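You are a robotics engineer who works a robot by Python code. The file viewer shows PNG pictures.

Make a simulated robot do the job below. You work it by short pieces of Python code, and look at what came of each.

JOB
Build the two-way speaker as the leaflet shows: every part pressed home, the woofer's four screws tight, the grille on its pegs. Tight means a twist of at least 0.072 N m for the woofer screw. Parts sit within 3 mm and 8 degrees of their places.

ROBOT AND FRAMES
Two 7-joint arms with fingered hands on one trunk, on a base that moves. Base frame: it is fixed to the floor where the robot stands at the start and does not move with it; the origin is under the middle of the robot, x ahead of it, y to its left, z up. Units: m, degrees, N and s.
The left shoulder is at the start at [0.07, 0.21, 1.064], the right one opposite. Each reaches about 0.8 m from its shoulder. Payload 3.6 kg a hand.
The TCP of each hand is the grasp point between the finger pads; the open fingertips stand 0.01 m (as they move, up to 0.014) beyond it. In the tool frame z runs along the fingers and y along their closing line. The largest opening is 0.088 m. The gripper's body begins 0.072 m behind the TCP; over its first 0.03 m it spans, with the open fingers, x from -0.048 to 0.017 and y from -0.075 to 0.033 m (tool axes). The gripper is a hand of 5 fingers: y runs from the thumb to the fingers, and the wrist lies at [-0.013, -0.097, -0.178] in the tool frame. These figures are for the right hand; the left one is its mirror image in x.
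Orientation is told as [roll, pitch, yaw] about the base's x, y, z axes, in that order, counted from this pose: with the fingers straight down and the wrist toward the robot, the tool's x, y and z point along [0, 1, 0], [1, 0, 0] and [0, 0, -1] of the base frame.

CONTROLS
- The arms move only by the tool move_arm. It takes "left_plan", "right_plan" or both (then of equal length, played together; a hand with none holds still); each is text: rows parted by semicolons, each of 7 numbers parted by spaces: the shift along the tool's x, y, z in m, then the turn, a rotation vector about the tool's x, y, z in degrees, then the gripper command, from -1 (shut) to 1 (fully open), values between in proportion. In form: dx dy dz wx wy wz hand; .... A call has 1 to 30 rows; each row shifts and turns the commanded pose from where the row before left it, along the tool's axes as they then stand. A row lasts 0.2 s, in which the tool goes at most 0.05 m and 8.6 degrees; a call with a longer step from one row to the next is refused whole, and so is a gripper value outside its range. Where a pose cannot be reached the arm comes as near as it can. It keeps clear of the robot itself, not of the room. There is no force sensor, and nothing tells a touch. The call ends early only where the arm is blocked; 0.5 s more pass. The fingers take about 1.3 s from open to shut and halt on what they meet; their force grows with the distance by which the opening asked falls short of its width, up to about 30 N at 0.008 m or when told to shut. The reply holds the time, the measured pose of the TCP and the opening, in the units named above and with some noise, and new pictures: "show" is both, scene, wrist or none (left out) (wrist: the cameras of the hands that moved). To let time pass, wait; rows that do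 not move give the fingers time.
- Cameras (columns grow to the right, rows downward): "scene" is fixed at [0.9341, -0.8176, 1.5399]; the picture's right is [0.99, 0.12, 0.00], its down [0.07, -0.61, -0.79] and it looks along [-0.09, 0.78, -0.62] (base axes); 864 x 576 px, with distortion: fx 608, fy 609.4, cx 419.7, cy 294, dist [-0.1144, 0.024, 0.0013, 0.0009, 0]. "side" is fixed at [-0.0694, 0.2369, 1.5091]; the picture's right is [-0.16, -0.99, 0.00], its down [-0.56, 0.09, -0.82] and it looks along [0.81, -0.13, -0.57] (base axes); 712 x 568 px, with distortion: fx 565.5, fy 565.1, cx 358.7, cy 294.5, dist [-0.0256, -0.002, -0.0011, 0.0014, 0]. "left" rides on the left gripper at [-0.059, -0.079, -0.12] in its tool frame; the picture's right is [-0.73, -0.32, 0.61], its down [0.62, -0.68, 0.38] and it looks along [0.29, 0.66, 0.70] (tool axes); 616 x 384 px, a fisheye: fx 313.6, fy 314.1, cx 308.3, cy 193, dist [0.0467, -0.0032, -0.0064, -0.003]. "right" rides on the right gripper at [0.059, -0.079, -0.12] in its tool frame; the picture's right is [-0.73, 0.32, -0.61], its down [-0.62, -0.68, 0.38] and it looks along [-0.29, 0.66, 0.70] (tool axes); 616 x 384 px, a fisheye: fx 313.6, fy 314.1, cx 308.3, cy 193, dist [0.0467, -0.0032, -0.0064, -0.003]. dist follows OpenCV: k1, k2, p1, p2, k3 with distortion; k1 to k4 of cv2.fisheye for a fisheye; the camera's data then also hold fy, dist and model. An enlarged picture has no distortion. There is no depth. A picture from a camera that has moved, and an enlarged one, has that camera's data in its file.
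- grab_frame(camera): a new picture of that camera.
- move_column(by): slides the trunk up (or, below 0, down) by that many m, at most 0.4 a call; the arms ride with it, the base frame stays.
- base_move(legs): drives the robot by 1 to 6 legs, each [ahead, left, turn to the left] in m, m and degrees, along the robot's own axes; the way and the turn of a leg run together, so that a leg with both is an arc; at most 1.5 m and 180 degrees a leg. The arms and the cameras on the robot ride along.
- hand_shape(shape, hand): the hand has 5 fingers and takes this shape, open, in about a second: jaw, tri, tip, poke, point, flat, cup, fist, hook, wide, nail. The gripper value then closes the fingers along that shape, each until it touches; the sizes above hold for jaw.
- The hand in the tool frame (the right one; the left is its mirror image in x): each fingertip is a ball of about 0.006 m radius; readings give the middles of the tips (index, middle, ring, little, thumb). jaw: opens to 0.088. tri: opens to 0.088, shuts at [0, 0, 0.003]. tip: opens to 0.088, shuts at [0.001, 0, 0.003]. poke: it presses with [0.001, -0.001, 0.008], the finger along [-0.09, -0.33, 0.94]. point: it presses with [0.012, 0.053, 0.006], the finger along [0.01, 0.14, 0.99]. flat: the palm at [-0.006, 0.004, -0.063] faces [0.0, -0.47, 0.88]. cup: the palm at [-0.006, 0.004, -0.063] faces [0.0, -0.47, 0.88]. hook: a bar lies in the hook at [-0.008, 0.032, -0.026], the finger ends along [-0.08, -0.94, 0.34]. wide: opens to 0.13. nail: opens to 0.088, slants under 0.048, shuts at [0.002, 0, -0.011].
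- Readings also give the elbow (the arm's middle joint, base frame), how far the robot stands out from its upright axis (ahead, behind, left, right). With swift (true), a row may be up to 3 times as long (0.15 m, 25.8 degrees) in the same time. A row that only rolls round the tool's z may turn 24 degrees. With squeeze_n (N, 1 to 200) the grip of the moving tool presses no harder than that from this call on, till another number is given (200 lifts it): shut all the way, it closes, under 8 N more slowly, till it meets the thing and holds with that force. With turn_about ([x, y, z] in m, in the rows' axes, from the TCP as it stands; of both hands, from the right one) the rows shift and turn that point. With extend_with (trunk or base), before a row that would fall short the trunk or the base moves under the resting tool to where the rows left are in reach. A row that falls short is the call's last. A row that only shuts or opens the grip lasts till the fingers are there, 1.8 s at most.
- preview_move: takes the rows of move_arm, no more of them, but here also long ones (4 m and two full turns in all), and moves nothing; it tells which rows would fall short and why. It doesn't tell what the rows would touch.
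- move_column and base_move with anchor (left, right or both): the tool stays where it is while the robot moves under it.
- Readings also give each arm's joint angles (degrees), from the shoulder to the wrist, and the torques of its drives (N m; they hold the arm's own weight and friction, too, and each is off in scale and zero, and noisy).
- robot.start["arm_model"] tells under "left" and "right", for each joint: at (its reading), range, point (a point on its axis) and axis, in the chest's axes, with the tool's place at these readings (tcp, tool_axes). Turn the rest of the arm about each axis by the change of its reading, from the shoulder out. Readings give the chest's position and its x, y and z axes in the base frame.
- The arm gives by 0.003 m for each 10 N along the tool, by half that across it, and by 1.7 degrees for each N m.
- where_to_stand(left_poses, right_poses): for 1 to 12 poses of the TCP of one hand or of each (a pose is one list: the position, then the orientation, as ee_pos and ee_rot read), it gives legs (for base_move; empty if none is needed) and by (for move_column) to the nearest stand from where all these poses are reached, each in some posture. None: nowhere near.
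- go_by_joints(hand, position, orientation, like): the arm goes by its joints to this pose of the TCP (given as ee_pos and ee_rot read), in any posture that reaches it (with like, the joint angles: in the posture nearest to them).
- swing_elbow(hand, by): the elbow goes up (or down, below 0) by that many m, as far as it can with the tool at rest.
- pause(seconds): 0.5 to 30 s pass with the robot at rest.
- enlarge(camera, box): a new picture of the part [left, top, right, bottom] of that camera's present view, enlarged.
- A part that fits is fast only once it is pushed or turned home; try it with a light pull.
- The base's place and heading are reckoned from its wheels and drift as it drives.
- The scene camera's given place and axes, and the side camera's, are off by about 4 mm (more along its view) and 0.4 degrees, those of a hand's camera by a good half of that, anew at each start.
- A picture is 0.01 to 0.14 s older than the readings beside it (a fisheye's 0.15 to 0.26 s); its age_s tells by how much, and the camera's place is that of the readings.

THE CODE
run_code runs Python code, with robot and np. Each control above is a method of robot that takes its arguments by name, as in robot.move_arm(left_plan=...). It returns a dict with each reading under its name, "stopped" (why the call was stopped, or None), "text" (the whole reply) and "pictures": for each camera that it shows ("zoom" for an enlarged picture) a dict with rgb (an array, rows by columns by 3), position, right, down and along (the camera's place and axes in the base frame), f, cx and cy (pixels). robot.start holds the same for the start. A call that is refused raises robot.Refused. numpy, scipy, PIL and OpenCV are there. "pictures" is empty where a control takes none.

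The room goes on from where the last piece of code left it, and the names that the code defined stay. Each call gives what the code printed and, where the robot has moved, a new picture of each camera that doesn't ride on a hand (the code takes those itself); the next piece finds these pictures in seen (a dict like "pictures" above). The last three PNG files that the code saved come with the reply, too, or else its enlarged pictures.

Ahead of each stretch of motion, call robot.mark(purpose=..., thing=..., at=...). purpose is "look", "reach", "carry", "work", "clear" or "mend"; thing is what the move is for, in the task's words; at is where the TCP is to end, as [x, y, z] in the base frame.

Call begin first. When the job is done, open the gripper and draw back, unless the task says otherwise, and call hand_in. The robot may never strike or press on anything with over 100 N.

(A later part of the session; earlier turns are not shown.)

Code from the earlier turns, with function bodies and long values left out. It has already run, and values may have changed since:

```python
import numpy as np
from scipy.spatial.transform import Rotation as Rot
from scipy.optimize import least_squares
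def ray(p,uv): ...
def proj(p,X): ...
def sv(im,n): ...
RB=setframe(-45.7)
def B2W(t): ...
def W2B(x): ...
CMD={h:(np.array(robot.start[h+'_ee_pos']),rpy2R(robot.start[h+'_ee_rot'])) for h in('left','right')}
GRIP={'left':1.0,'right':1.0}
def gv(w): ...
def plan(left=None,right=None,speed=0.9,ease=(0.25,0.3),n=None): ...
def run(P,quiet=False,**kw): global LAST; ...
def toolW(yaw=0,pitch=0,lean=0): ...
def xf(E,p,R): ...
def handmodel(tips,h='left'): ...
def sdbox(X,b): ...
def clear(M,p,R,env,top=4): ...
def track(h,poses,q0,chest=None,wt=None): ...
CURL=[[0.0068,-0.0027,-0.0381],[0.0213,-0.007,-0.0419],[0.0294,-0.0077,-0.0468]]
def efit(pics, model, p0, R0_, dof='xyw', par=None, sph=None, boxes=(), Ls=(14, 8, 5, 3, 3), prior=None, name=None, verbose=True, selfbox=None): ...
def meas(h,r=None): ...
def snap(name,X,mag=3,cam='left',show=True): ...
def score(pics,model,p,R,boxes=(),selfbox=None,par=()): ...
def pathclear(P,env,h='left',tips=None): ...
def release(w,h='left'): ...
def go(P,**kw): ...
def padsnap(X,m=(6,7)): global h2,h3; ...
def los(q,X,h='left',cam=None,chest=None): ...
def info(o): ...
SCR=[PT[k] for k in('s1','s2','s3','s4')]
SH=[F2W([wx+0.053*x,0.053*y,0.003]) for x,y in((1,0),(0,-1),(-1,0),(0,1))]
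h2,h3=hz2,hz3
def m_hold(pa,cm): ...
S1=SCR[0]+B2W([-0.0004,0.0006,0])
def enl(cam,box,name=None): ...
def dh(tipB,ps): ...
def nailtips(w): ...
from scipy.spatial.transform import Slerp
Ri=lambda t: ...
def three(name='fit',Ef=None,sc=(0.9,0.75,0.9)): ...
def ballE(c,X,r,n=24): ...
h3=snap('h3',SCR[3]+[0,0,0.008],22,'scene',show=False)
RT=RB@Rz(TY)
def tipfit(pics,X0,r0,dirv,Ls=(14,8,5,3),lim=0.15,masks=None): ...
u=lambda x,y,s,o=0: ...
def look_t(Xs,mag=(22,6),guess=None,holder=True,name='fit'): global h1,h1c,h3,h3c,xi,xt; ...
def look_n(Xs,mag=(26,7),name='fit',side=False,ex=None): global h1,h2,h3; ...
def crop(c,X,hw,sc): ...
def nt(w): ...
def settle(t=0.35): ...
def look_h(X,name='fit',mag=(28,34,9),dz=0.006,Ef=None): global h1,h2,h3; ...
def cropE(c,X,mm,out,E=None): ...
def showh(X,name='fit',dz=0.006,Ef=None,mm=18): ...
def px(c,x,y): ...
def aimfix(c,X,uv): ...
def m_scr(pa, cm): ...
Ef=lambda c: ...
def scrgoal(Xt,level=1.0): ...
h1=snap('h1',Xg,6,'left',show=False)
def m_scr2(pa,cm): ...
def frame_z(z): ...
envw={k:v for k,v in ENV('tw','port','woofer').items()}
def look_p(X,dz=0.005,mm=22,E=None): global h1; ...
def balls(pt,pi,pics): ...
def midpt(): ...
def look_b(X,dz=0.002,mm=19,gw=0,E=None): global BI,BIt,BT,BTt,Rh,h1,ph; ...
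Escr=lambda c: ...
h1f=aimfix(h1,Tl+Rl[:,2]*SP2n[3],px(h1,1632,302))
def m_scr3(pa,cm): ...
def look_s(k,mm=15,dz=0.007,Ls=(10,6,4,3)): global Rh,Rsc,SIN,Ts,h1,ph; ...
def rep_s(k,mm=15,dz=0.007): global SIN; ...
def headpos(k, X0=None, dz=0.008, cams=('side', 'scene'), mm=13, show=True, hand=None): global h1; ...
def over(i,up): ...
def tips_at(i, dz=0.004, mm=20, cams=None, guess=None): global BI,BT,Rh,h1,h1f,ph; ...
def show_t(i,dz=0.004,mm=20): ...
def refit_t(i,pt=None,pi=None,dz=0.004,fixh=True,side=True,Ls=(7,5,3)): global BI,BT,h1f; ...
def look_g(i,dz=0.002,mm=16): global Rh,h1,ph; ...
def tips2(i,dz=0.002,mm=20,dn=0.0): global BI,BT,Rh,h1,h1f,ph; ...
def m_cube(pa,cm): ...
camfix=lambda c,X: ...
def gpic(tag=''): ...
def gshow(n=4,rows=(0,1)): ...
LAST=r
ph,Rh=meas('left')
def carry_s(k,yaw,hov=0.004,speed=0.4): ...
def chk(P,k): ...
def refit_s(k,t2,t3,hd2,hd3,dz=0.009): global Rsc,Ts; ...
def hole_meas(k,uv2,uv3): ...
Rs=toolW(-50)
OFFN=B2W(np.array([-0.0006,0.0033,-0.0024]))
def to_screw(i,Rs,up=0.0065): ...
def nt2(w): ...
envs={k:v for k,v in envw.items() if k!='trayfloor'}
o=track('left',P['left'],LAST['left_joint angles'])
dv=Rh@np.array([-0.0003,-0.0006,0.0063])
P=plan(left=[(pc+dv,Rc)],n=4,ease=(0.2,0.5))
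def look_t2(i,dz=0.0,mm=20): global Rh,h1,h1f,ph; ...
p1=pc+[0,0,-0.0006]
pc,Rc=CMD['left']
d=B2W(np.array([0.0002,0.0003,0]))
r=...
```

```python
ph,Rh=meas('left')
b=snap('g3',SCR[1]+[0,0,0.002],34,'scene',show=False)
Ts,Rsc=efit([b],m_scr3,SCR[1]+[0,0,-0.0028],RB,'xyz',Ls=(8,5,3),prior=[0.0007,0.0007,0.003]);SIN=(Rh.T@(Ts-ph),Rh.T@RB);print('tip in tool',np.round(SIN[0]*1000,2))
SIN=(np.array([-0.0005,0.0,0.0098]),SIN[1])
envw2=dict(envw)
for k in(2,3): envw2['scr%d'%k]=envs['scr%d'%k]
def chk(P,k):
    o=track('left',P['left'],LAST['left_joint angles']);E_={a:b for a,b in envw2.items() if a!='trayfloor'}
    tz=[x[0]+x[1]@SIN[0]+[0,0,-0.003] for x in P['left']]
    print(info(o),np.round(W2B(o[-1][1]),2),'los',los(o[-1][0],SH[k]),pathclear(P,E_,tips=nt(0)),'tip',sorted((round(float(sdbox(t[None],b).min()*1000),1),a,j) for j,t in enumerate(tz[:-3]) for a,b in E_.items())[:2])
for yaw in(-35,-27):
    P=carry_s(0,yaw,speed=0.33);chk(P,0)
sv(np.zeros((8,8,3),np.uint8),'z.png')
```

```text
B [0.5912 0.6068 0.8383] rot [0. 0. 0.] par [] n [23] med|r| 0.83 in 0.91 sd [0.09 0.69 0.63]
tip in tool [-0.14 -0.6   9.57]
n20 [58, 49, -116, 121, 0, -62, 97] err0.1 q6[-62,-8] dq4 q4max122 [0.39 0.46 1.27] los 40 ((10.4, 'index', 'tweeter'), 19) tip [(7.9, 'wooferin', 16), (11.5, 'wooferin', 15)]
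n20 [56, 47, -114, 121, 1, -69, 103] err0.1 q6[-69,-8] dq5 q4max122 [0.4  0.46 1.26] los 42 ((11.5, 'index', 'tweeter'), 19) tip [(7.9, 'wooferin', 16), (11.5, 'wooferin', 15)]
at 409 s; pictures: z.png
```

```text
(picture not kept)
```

```python
P=carry_s(0,-30,speed=0.33,hov=0.0048)
r=go(P);print(r['left_fingertips'],r['left_width'])
def look_s(k,mm=15,dz=0.007,multi=True):
    global Ts,Rsc,h1,SIN,ph,Rh
    ph,Rh=meas('left');T0_=ph+Rh@SIN[0];R0s=Rh@SIN[1];X=SH[k]
    padsnap(X+[0,0,dz],(28,34));h1=snap('h1',X+[0,0,dz],9,'left',show=False);res=[]
    ds=[(0,0,0)]+([(a,b,c) for a in(-1.5,0,1.5) for b in(-1,1) for c in(0,-1.3)] if multi else [(0.7,0,0),(-0.7,0,0),(0,0.7,0),(0,-0.7,0)])
    for d in ds:
        try: f_=efit([h2,h3],m_scr3,T0_+RB@np.array(d)*0.001,R0s,'xyzuv',Ls=(10,6,4,3),prior=[0.004]*3+[0.2]*2,verbose=False)
        except Exception: continue
        res.append((score([h2,h3],m_scr3,f_[0],f_[1],(),None,()),f_))
    res.sort(key=lambda x:-x[0]);print([round(float(x[0]),2) for x in res[:5]]);Ts,Rsc=res[0][1]
    rep_s(k,mm,dz);print('vs guess',np.round(W2B(Ts-T0_)*1000,2))
look_s(0,dz=0.009)
```

```text
left B [0.6957 0.4533 0.9361] err mm [ 0.6  3.  -4. ] rot err [0.02 0.24 0.03] w 0.0039 q [59.1, 47.3, -117.0, 121.2, 0.5, -66.4, 102.1] elbow [0.4  0.46 1.26]
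t 413.8 chest z 1.3917 stopped None
[[-0.0029, 0.0081, -0.0098], [0.0068, -0.0027, -0.0449], [0.0204, -0.0048, -0.0503], [0.0309, -0.0065, -0.0556], [-0.0024, -0.0089, -0.011]] 0.0039
[0.58, 0.5, 0.5, 0.44, 0.44]
tip [1.38 2.53 1.65] tilt [-7.4  0.4] band in tool [ 0.86  1.04 -1.53]
vs guess [ 1.14  1.49 -2.15]
at 414 s; pictures: scene, side, fit.png
```

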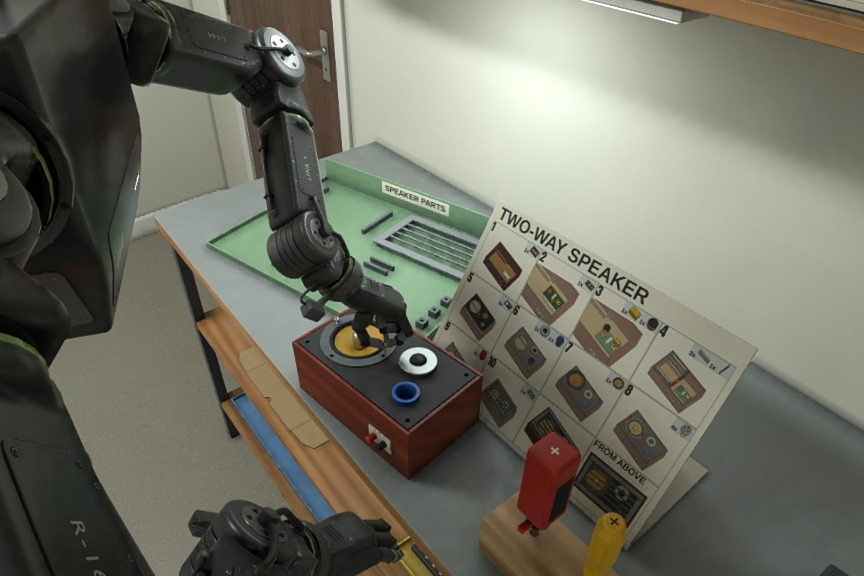

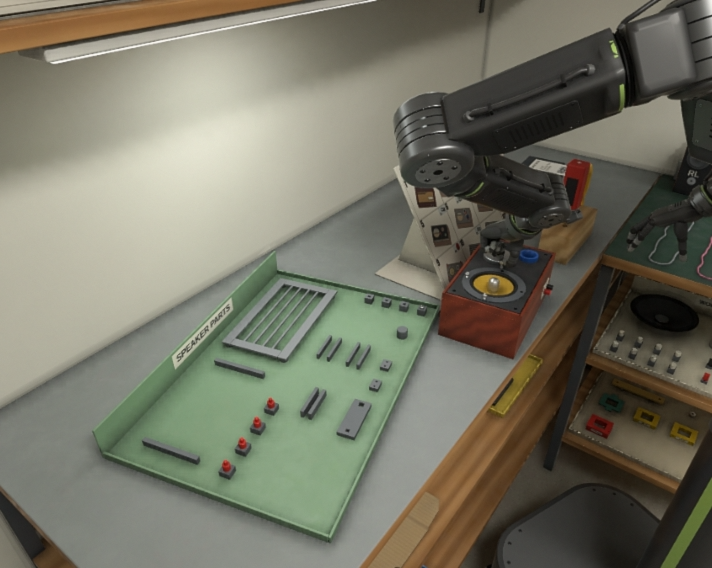

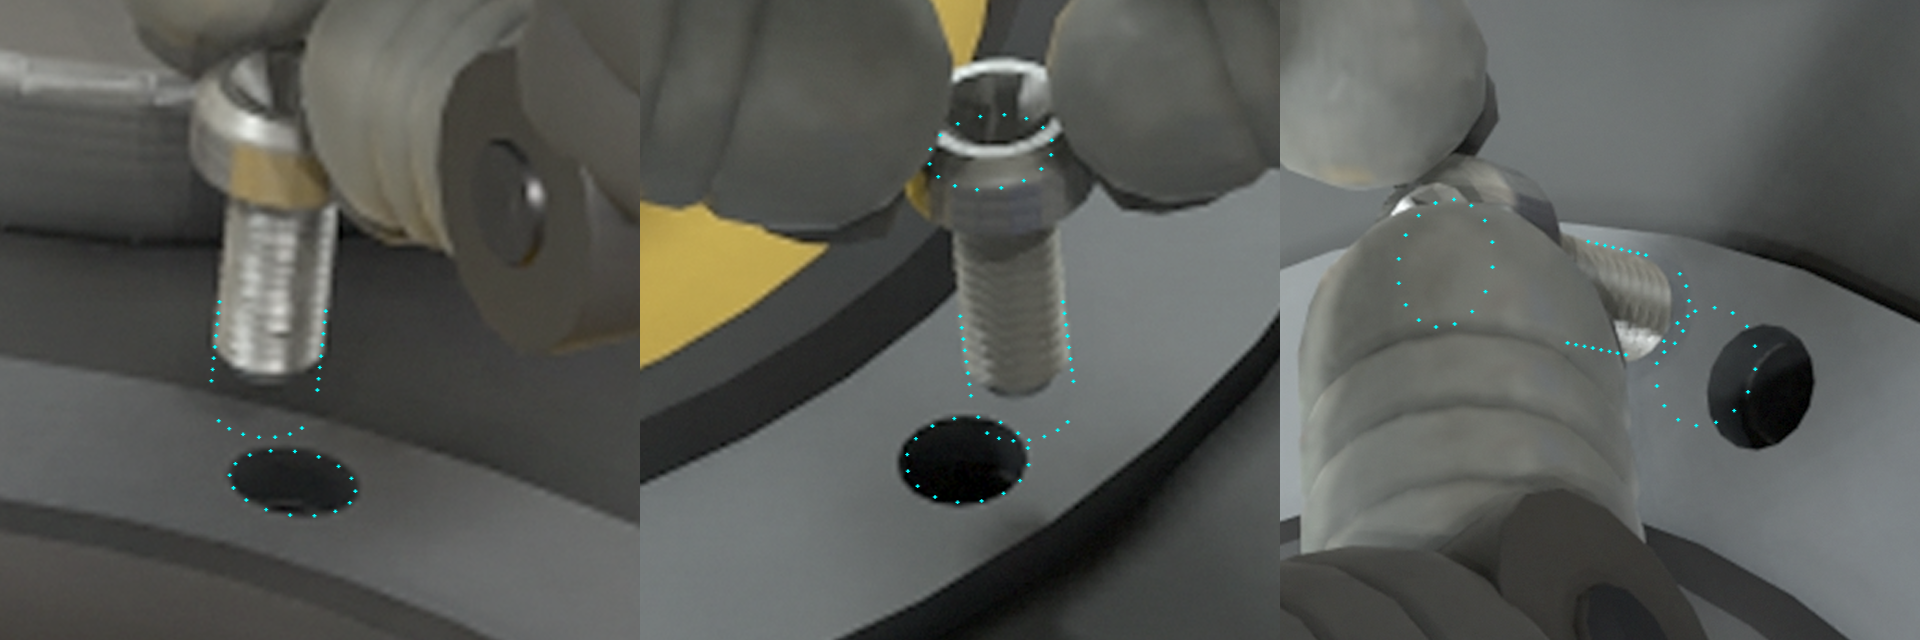

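```python
Hm=hole_meas(0,(294,484),(963,460))
refit_s(0,(268,352),(1016,360),(283,85),(1000,106))
pc,Rc=CMD['left'];d=Hm+[0,0,0.0015]-Ts;print(W2B(d))
```

```text
hole - SH [-0.09 -0.17  0.01] [0.0319 0.0319]
[0.94 2.48 5.77] [0.095 0.095] [-0.41  3.33 20.66] [0.2356 0.2356]
B [0.6967 0.4546 0.9272] rot [-0.74 -3.91 -0.05] par [] n [20, 36] med|r| 0.61 in 0.80 sd [0.07 0.07 0.07 7.03 7.66]
tip [0.83 2.57 4.67] tilt [-3.9  0.7] band in tool [ 0.71  1.28 -4.63]
[-0.0009 -0.0027 -0.0032]
at 414 s; pictures: fit.png
```

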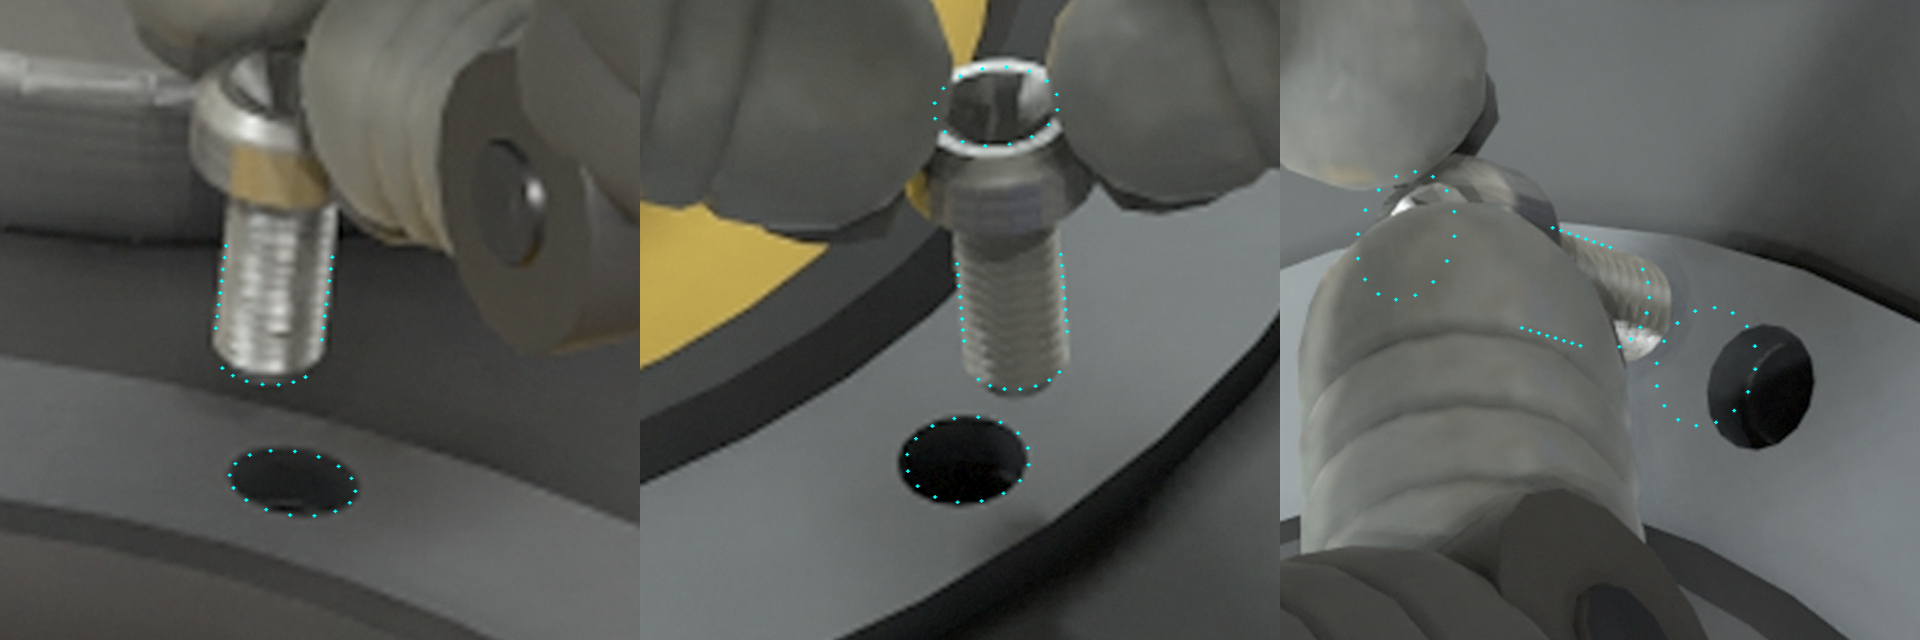

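```python
P={'left':[(pc+d*np.array([a,a,b]),Rc,-1.0) for a,b in((0.3,0.1),(0.7,0.4),(1,0.8),(1,1))]}
r=go(P);print(r['left_fingertips'],r['left_width'])
look_s(0,dz=0.007,multi=False);print('tip - hole',np.round(W2B(Ts-Hm)*1000,2))
```

```text
left B [0.695  0.4516 0.9349] err mm [ 0.8  4.1 -2. ] rot err [-0.05  0.22 -0.1 ] w 0.0039 q [58.6, 47.2, -117.0, 121.2, 0.0, -66.6, 102.4] elbow [0.4  0.46 1.26]
t 414.7 chest z 1.3917 stopped None
[[-0.0029, 0.0081, -0.0098], [0.0068, -0.0027, -0.0449], [0.0204, -0.0048, -0.0503], [0.0309, -0.0065, -0.0556], [-0.0024, -0.0089, -0.011]] 0.0039
[0.75, 0.75, 0.71, 0.49, 0.43]
tip [ 0.14 -0.28  3.44] tilt [-1.3  0.6] band in tool [-0.42  0.57 -4.64]
vs guess [ 0.01 -1.13 -0.02]
tip - hole [ 0.23 -0.11  3.43]
at 415 s; pictures: scene, side, fit.png
```

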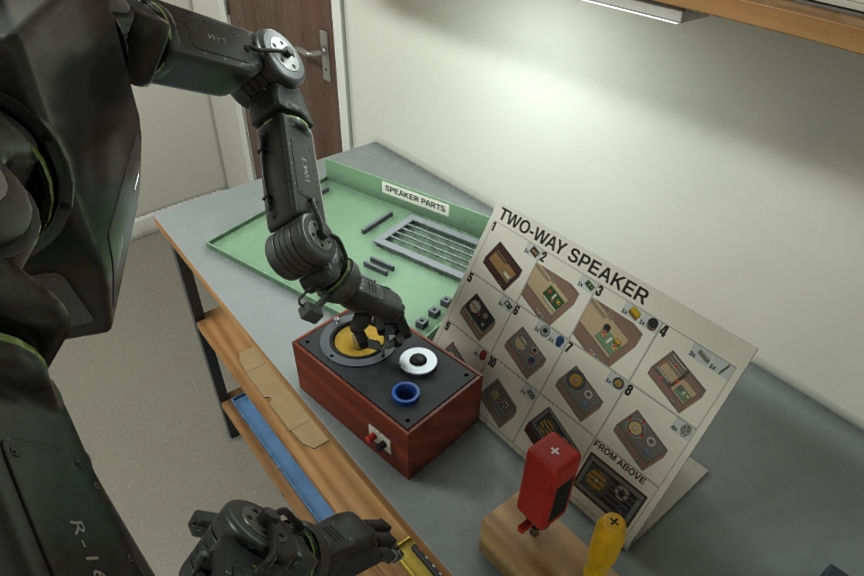

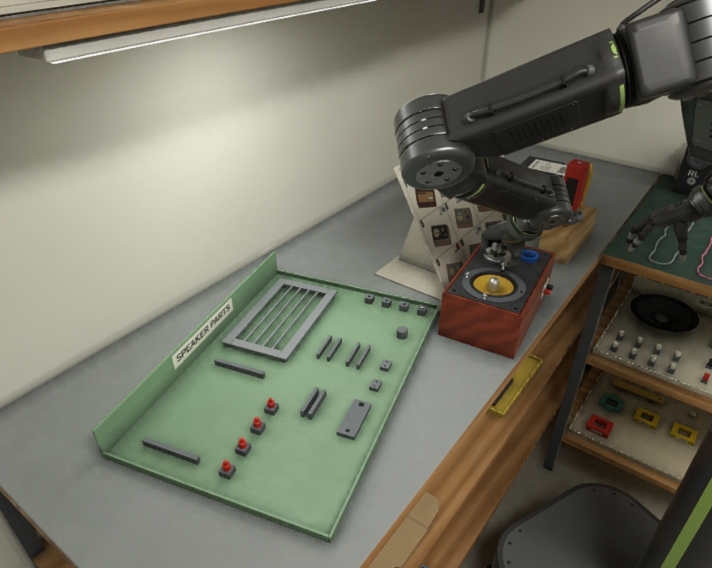

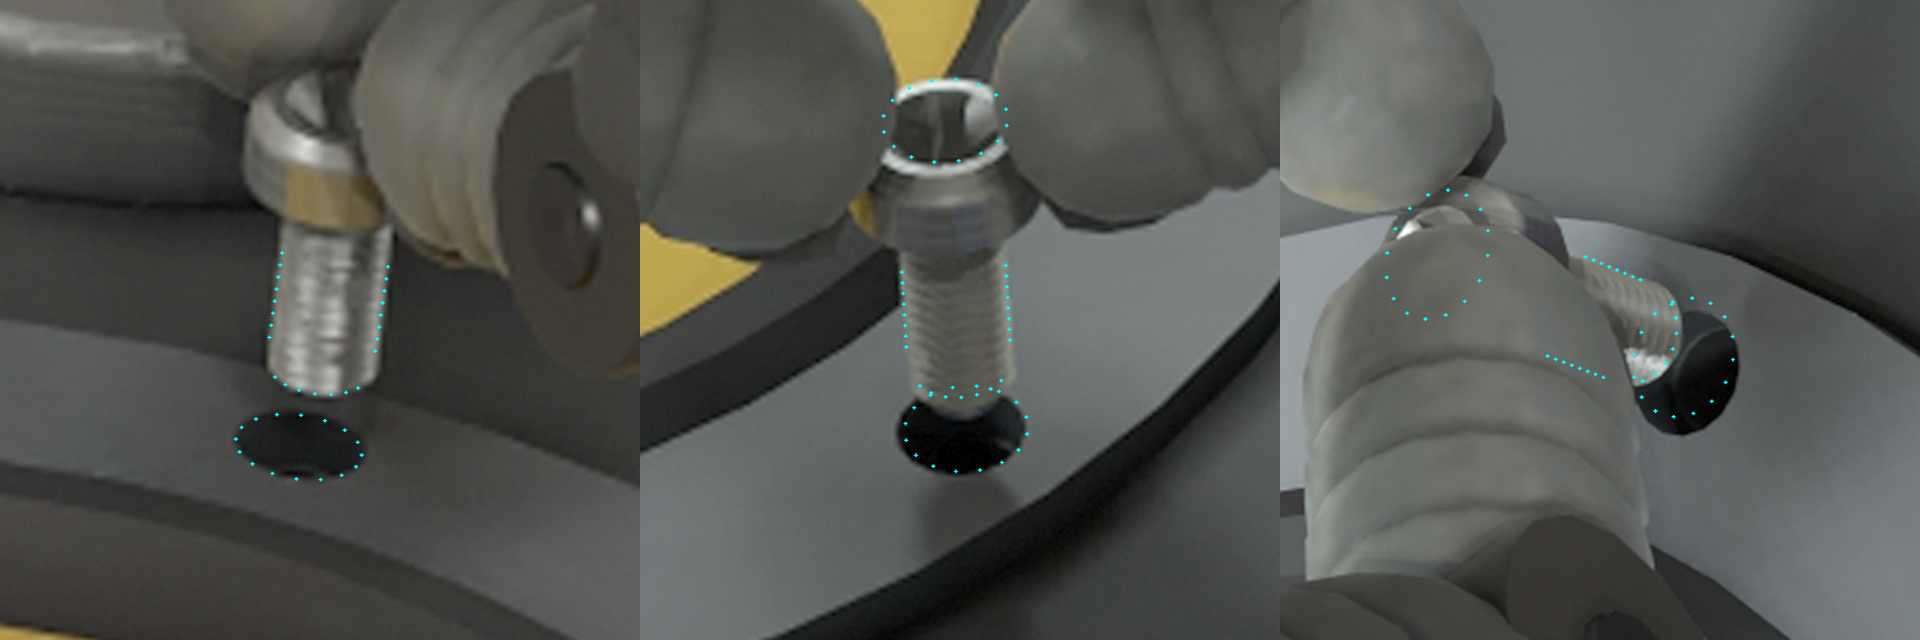

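```python
pc,Rc=CMD['left']
P={'left':[(pc+B2W(np.array(d)*0.001),Rc,-1.0) for d in((-0.1,0,-1.5),(-0.2,0,-3.5),(-0.2,0,-5.5),(-0.1,0,-7.5),(-0.1,0,-9))]}
r=go(P);print(r['left_fingertips'],r['left_width'])
headpos(0,hand='left')
```

```text
left B [0.6956 0.4518 0.9253] err mm [ 1.4  4.2 -2.7] rot err [-0.07  0.21 -0.09] w 0.0033 q [57.4, 46.5, -116.9, 119.4, -1.0, -65.8, 102.9] elbow [0.4  0.46 1.25]
t 416.1 chest z 1.3917 stopped None
[[-0.0029, 0.0081, -0.0098], [0.0068, -0.0027, -0.0449], [0.0204, -0.0048, -0.0503], [0.0309, -0.0065, -0.0556], [-0.0011, -0.009, -0.0119]] 0.0033
at 416 s; pictures: scene, side, fit.png
```

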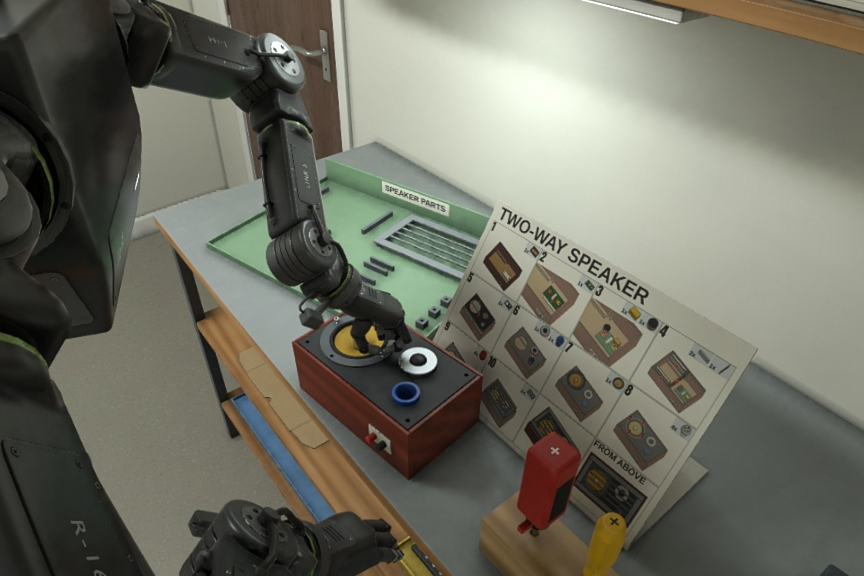

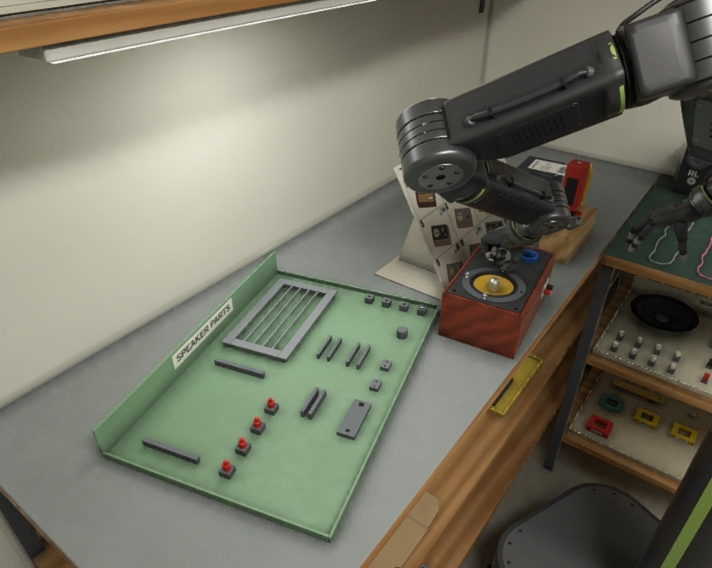

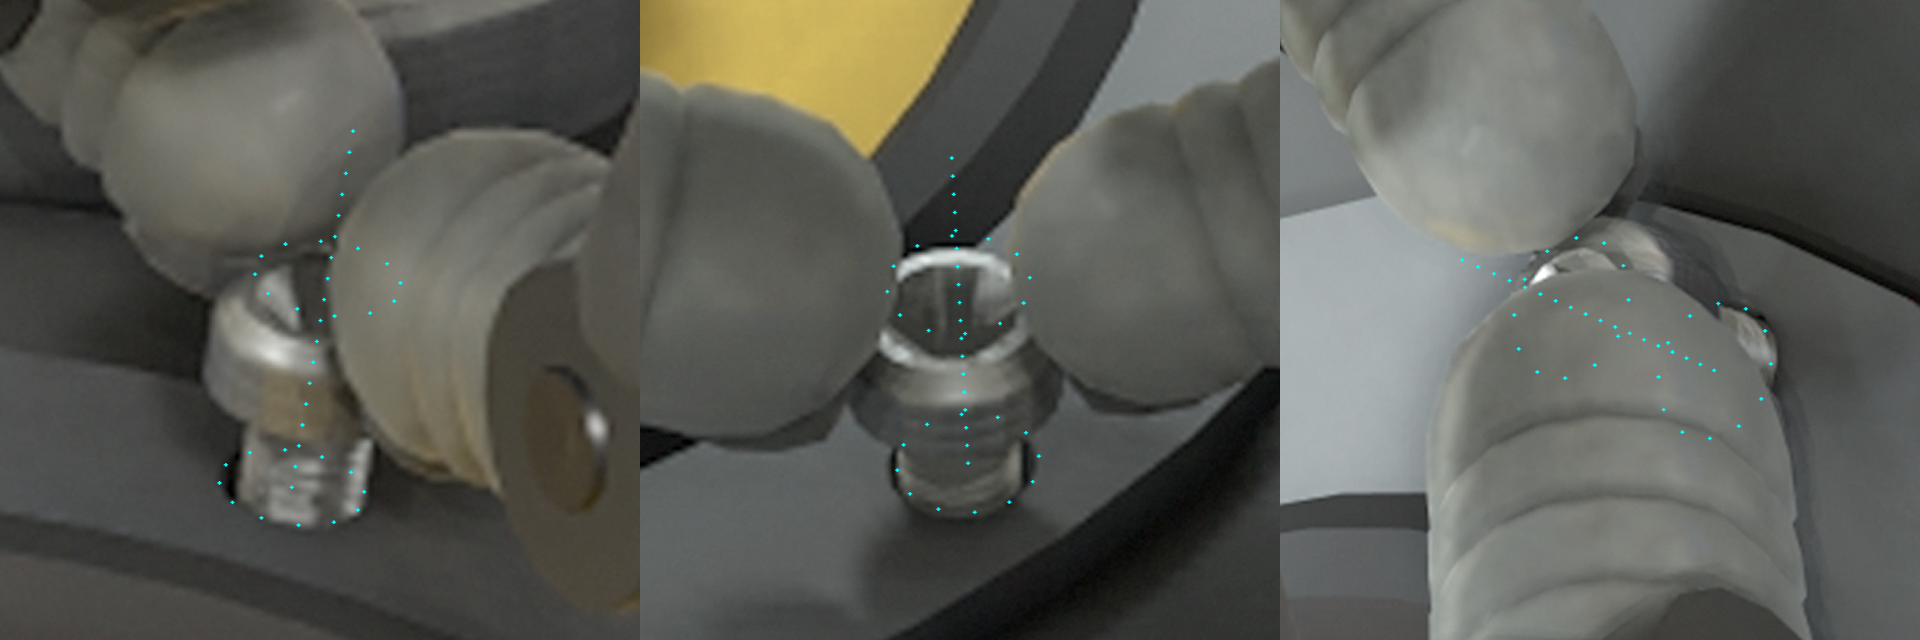

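```python
pc,Rc=CMD['left']
robot.mark(purpose='clear',thing='woofer screw',at=(pc+[0,0,0.014]).round(4).tolist())
r=run({'left':release(0.0125)});print(r['left_fingertips'],r['left_width'])
Rs=toolW(-58);OFFN=B2W(np.array([0.0006,0.0029,-0.0024]))
SCR0=SCR[0].copy()
P=to_screw(0,Rs);o=track('left',P['left'],LAST['left_joint angles']);print(info(o))
print(pathclear(P,{k:v for k,v in envs.items() if k not in('scr0','scr1','wooferin','baffle','tweeter')},tips=nt2), pathclear(P,{k:envs[k] for k in('wooferin','baffle','tweeter')},tips=nt2))
print(clear(handmodel(nt2(0.0125)),SCR[0]+[0,0,-0.008],Rs,envs,4))
print([np.round(W2B(x[0]),3).tolist() for x in P['left']])
headpos(0)
```

```text
left B [0.6954 0.4513 0.9255] err mm [ 1.2  3.7 -2.5] rot err [-0.06  0.21 -0.1 ] w 0.0129 q [57.4, 46.5, -116.9, 119.4, -1.0, -65.8, 102.9] elbow [0.4  0.46 1.25]
t 417.5 chest z 1.3917 stopped None
[[-0.0018, 0.0132, -0.0102], [0.0074, -0.0038, -0.0402], [0.0198, -0.0053, -0.0476], [0.0313, -0.0068, -0.0521], [-0.0018, -0.0141, -0.012]] 0.0129
n12 [51, 54, -109, 82, -7, -6, 79] err0.2 q6[-67,-6] dq10 q4max123
((21.9, 'thumb', 'backrim'), 9) ((4.1, 'index', 'tweeter'), 0)
[(20.0, 'flange', 'backrim'), (20.0, 'flange', 'leftrim'), (23.3, 'palm', 'backrim'), (23.7, 'palm', 'leftrim')]
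[[0.694, 0.448, 0.935], [0.688, 0.456, 0.948], [0.672, 0.476, 0.952], [0.655, 0.498, 0.955], [0.638, 0.519, 0.954], [0.622, 0.54, 0.948], [0.607, 0.559, 0.936], [0.602, 0.566, 0.911], [0.601, 0.567, 0.884], [0.601, 0.567, 0.862], [0.601, 0.567, 0.848], [0.601, 0.567, 0.842]]
at 418 s; pictures: scene, side, fit.png
```

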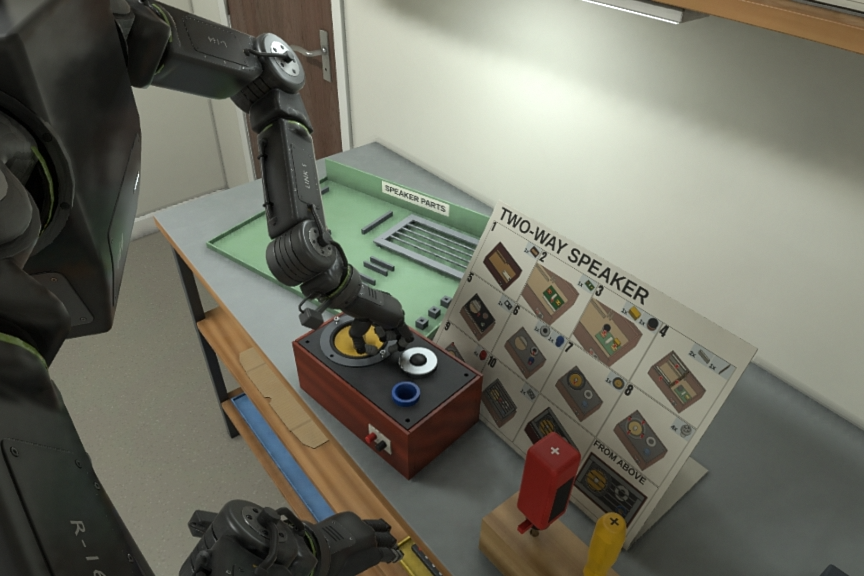

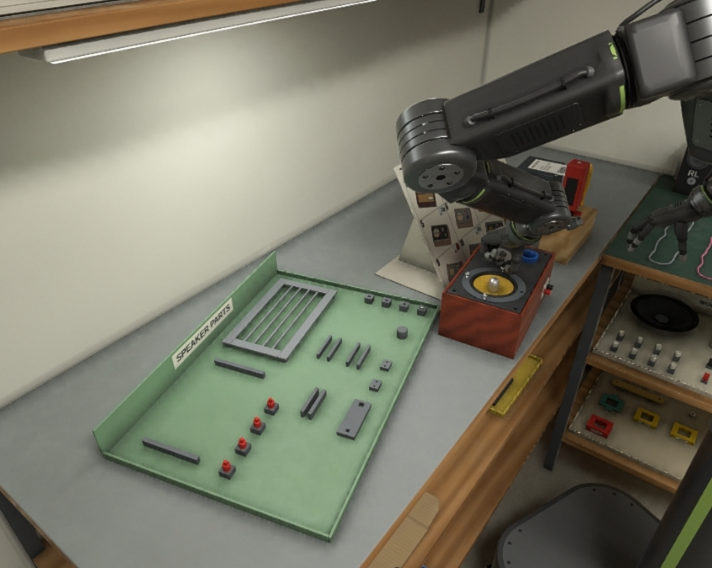

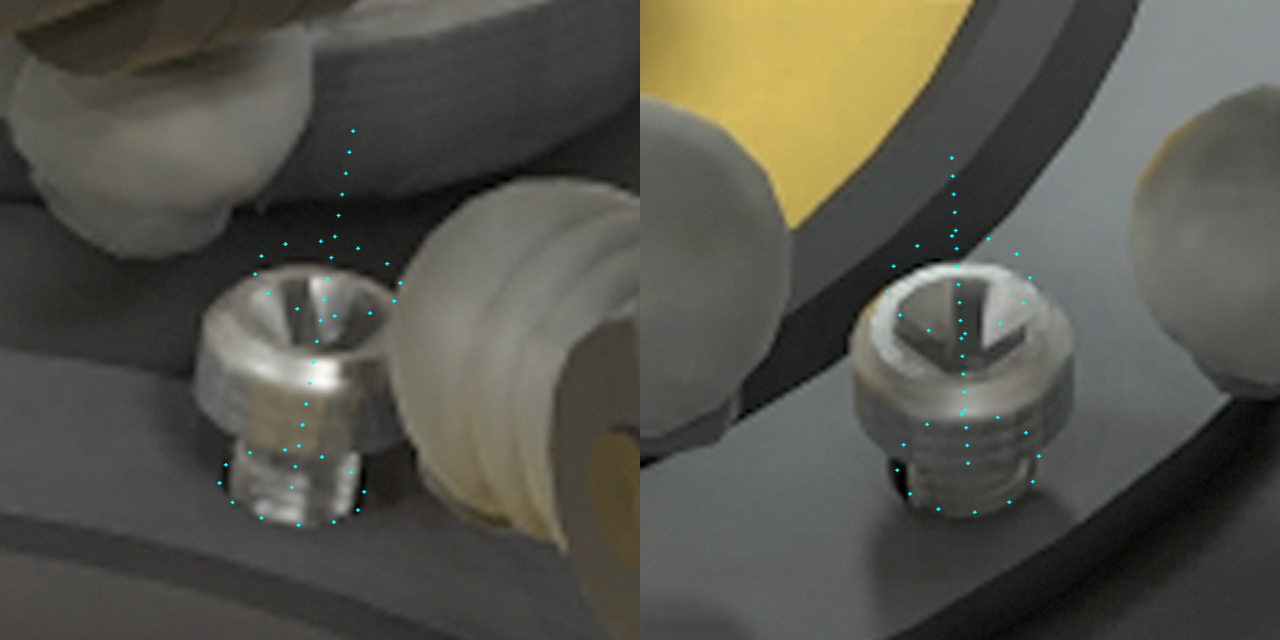

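```python
robot.mark(purpose='reach',thing='woofer screw',at=(SCR[0]+[0,0,-0.008]).round(4).tolist())
r=go(P);print(r['left_fingertips'],r['left_width'])
look_t2(0,dz=0.004)
```

```text
left B [0.6008 0.5703 0.8404] err mm [ 0.1  2.8 -2.1] rot err [ 0.17 -0.05  0.2 ] w 0.0133 q [49.6, 53.6, -107.5, 81.1, -5.8, -6.0, 77.7] elbow [0.36 0.43 1.25]
t 420.6 chest z 1.3923 stopped None
[[-0.0014, 0.0122, -0.0112], [0.0074, -0.0038, -0.0402], [0.0198, -0.0053, -0.0476], [0.0313, -0.0068, -0.0521], [-0.0018, -0.0141, -0.012]] 0.0133
camfix mm [-0.88 -0.92  0.  ] 0.15
TCP rel [0.39 0.09 1.15]
at 421 s; pictures: scene, side, fit.png
```

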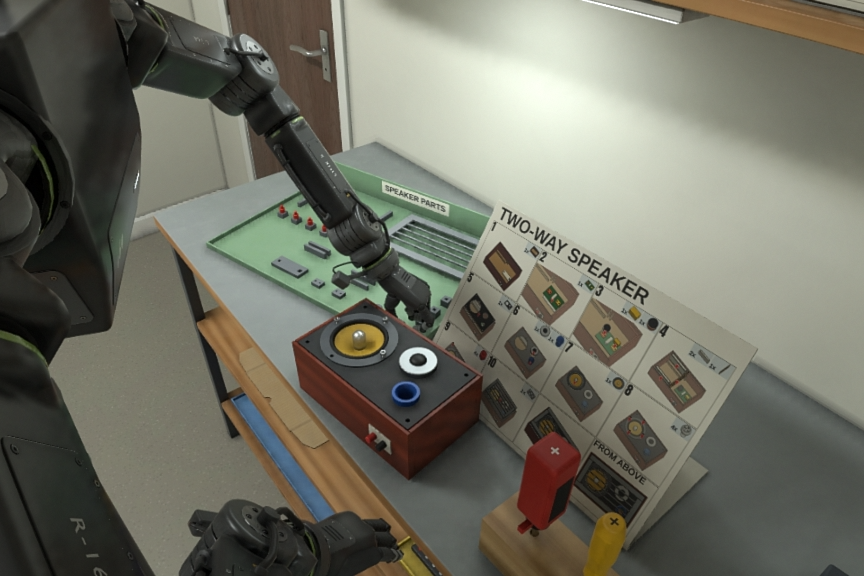

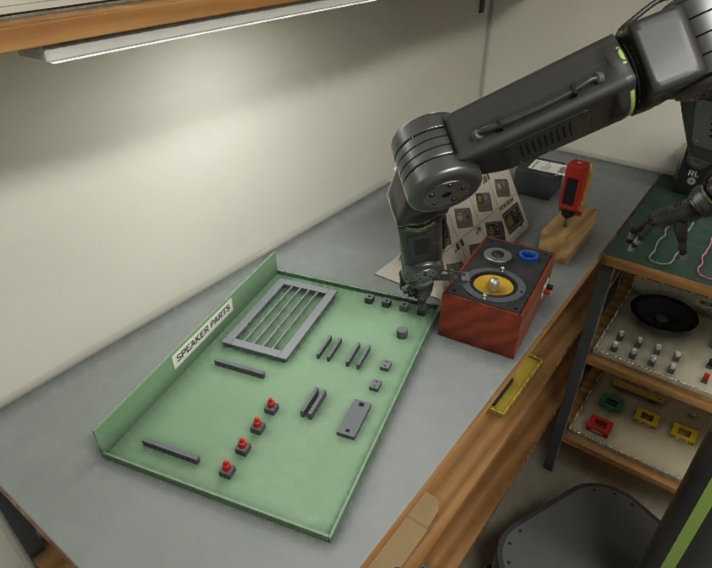

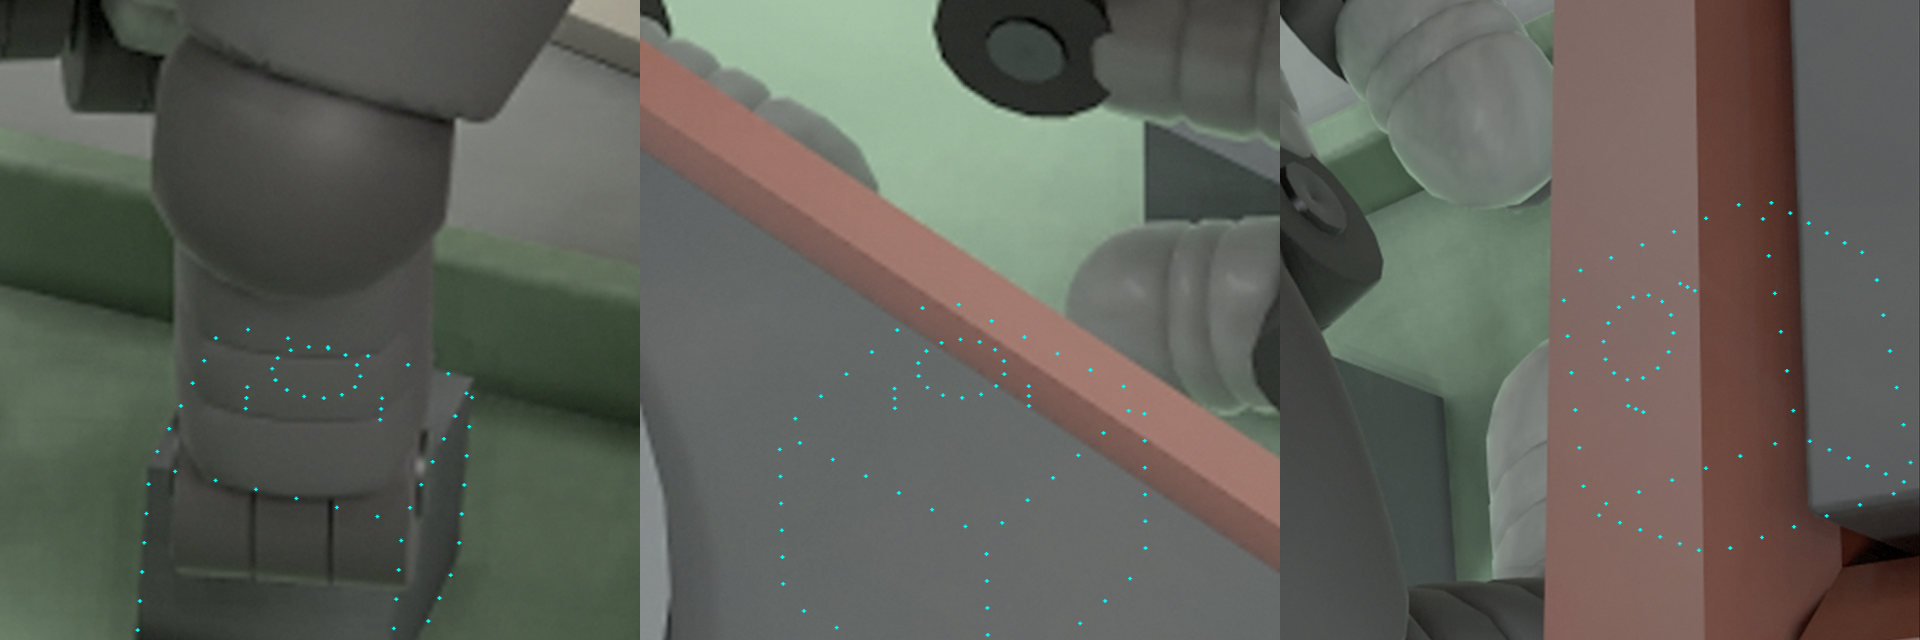

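```python
c2,c3=h2,h3
r2=snap('r2',SCR[1],22,'side',show=False);r3=snap('r3',SCR[1],26,'scene',show=False);cropE(r2,SCR[1],20,640);cropE(r3,SCR[1],20,640)
Rref=toolW(-50)
def onplane(c,uv,axis,val):
    o_,d_=ray(c,px(c,*uv));n_=Rref[:,axis];X_=o_+d_*(((SCR[1]+n_*val-o_)@n_)/(d_@n_));return (X_-SCR[1])@Rref
REF=[onplane(r2,(377,588),1,-0.0375),onplane(r3,(1160,330),0,-0.0017),onplane(r3,(1021,72),0,0.0)]
print(np.round(np.array(REF)*1000,1))
def handoff(X,Rcmd,obs):
    f=lambda d:np.concatenate([(proj(c,X+Rcmd@(p+d))-np.array(px(c,*uv)))*c['_M'][0,0]*w for (c,uv,w),p in zip(obs,REF) if uv is not None])
    s=least_squares(f,np.zeros(3),x_scale=0.001);print('offset from the good pinch (tool axes) mm',np.round(s.x*1000,2),'res px',np.round(s.fun,1));return s.x
S1n=SCR[0]+B2W(np.array([-0.0004,0.0006,0]));print(W2B(S1-SCR[0]))
off=handoff(S1n,Rs,[(c2,(291,578),1),(c3,(1162,318),1),(c3,(1026,49),0.6)])
```

```text
[[  1.7 -37.5  -6.7]
 [ -1.7  13.1  -2.9]
 [  0.    3.8 -20.8]]
[-0.0004  0.0006  0.    ]
offset from the good pinch (tool axes) mm [ 0.75  0.17 -5.02] res px [-5.7 -6.5 -5.3  4.8 -1.   3.1]
at 421 s; pictures: 1747_zoom.png, 1748_zoom.png
```

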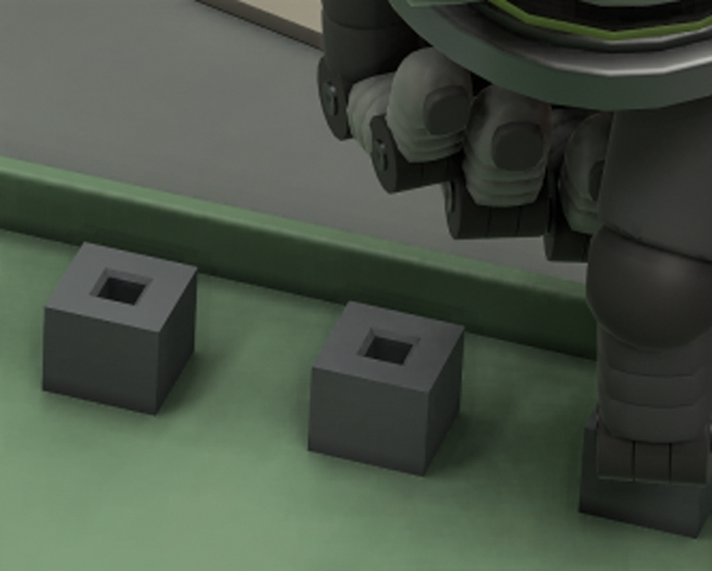

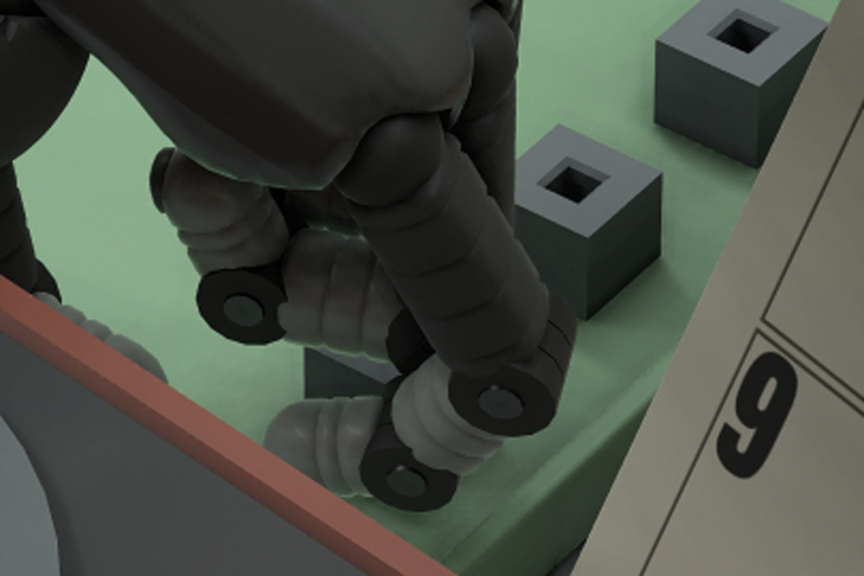

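```python
pc,Rc=CMD['left'];dv=Rs@np.array([-0.0008,-0.0002,0.0060])
P=plan(left=[(pc+dv,Rc)],n=4,ease=(0.2,0.5));r=go(P);print(r['left_fingertips'],r['left_width'])
ph,Rh=meas('left');X=SCR[0];padsnap(X+[0,0,0.004],(22,26));h1=snap('h1',X+[0,0,0.004],7,'left',show=False)
Ep=np.array([S1n+Rs@p for p in REF])
sv(np.hstack([cropE(c,X+[0,0,0.004],20,640,Ep) for c in(h2,h3,h1)]),'fit.png');print('TCP rel',np.round((ph-S1n)@Rh*1000,2))
print([np.round(np.array(proj(c,Ep))*c['_M'][0,0]+c['_M'][:,2]) for c in(h2,h3)])
```

```text
left B [0.6013 0.5702 0.8349] err mm [ 0.4  3.5 -1.6] rot err [ 0.23 -0.02  0.17] w 0.0133 q [48.0, 53.0, -106.1, 79.7, -6.4, -5.5, 77.5] elbow [0.36 0.43 1.25]
t 421.7 chest z 1.3923 stopped None
[[-0.0014, 0.0122, -0.0112], [0.0074, -0.0038, -0.0402], [0.0198, -0.0053, -0.0476], [0.0313, -0.0068, -0.0521], [-0.0018, -0.0141, -0.012]] 0.0133
TCP rel [-0.69  0.48  6.67]
[array([[292., 640.],
       [331., 215.],
       [325.,  65.]]), array([[-223.,  131.],
       [ 510.,  390.],
       [ 378.,  123.]])]
at 422 s; pictures: scene, side, fit.png
```

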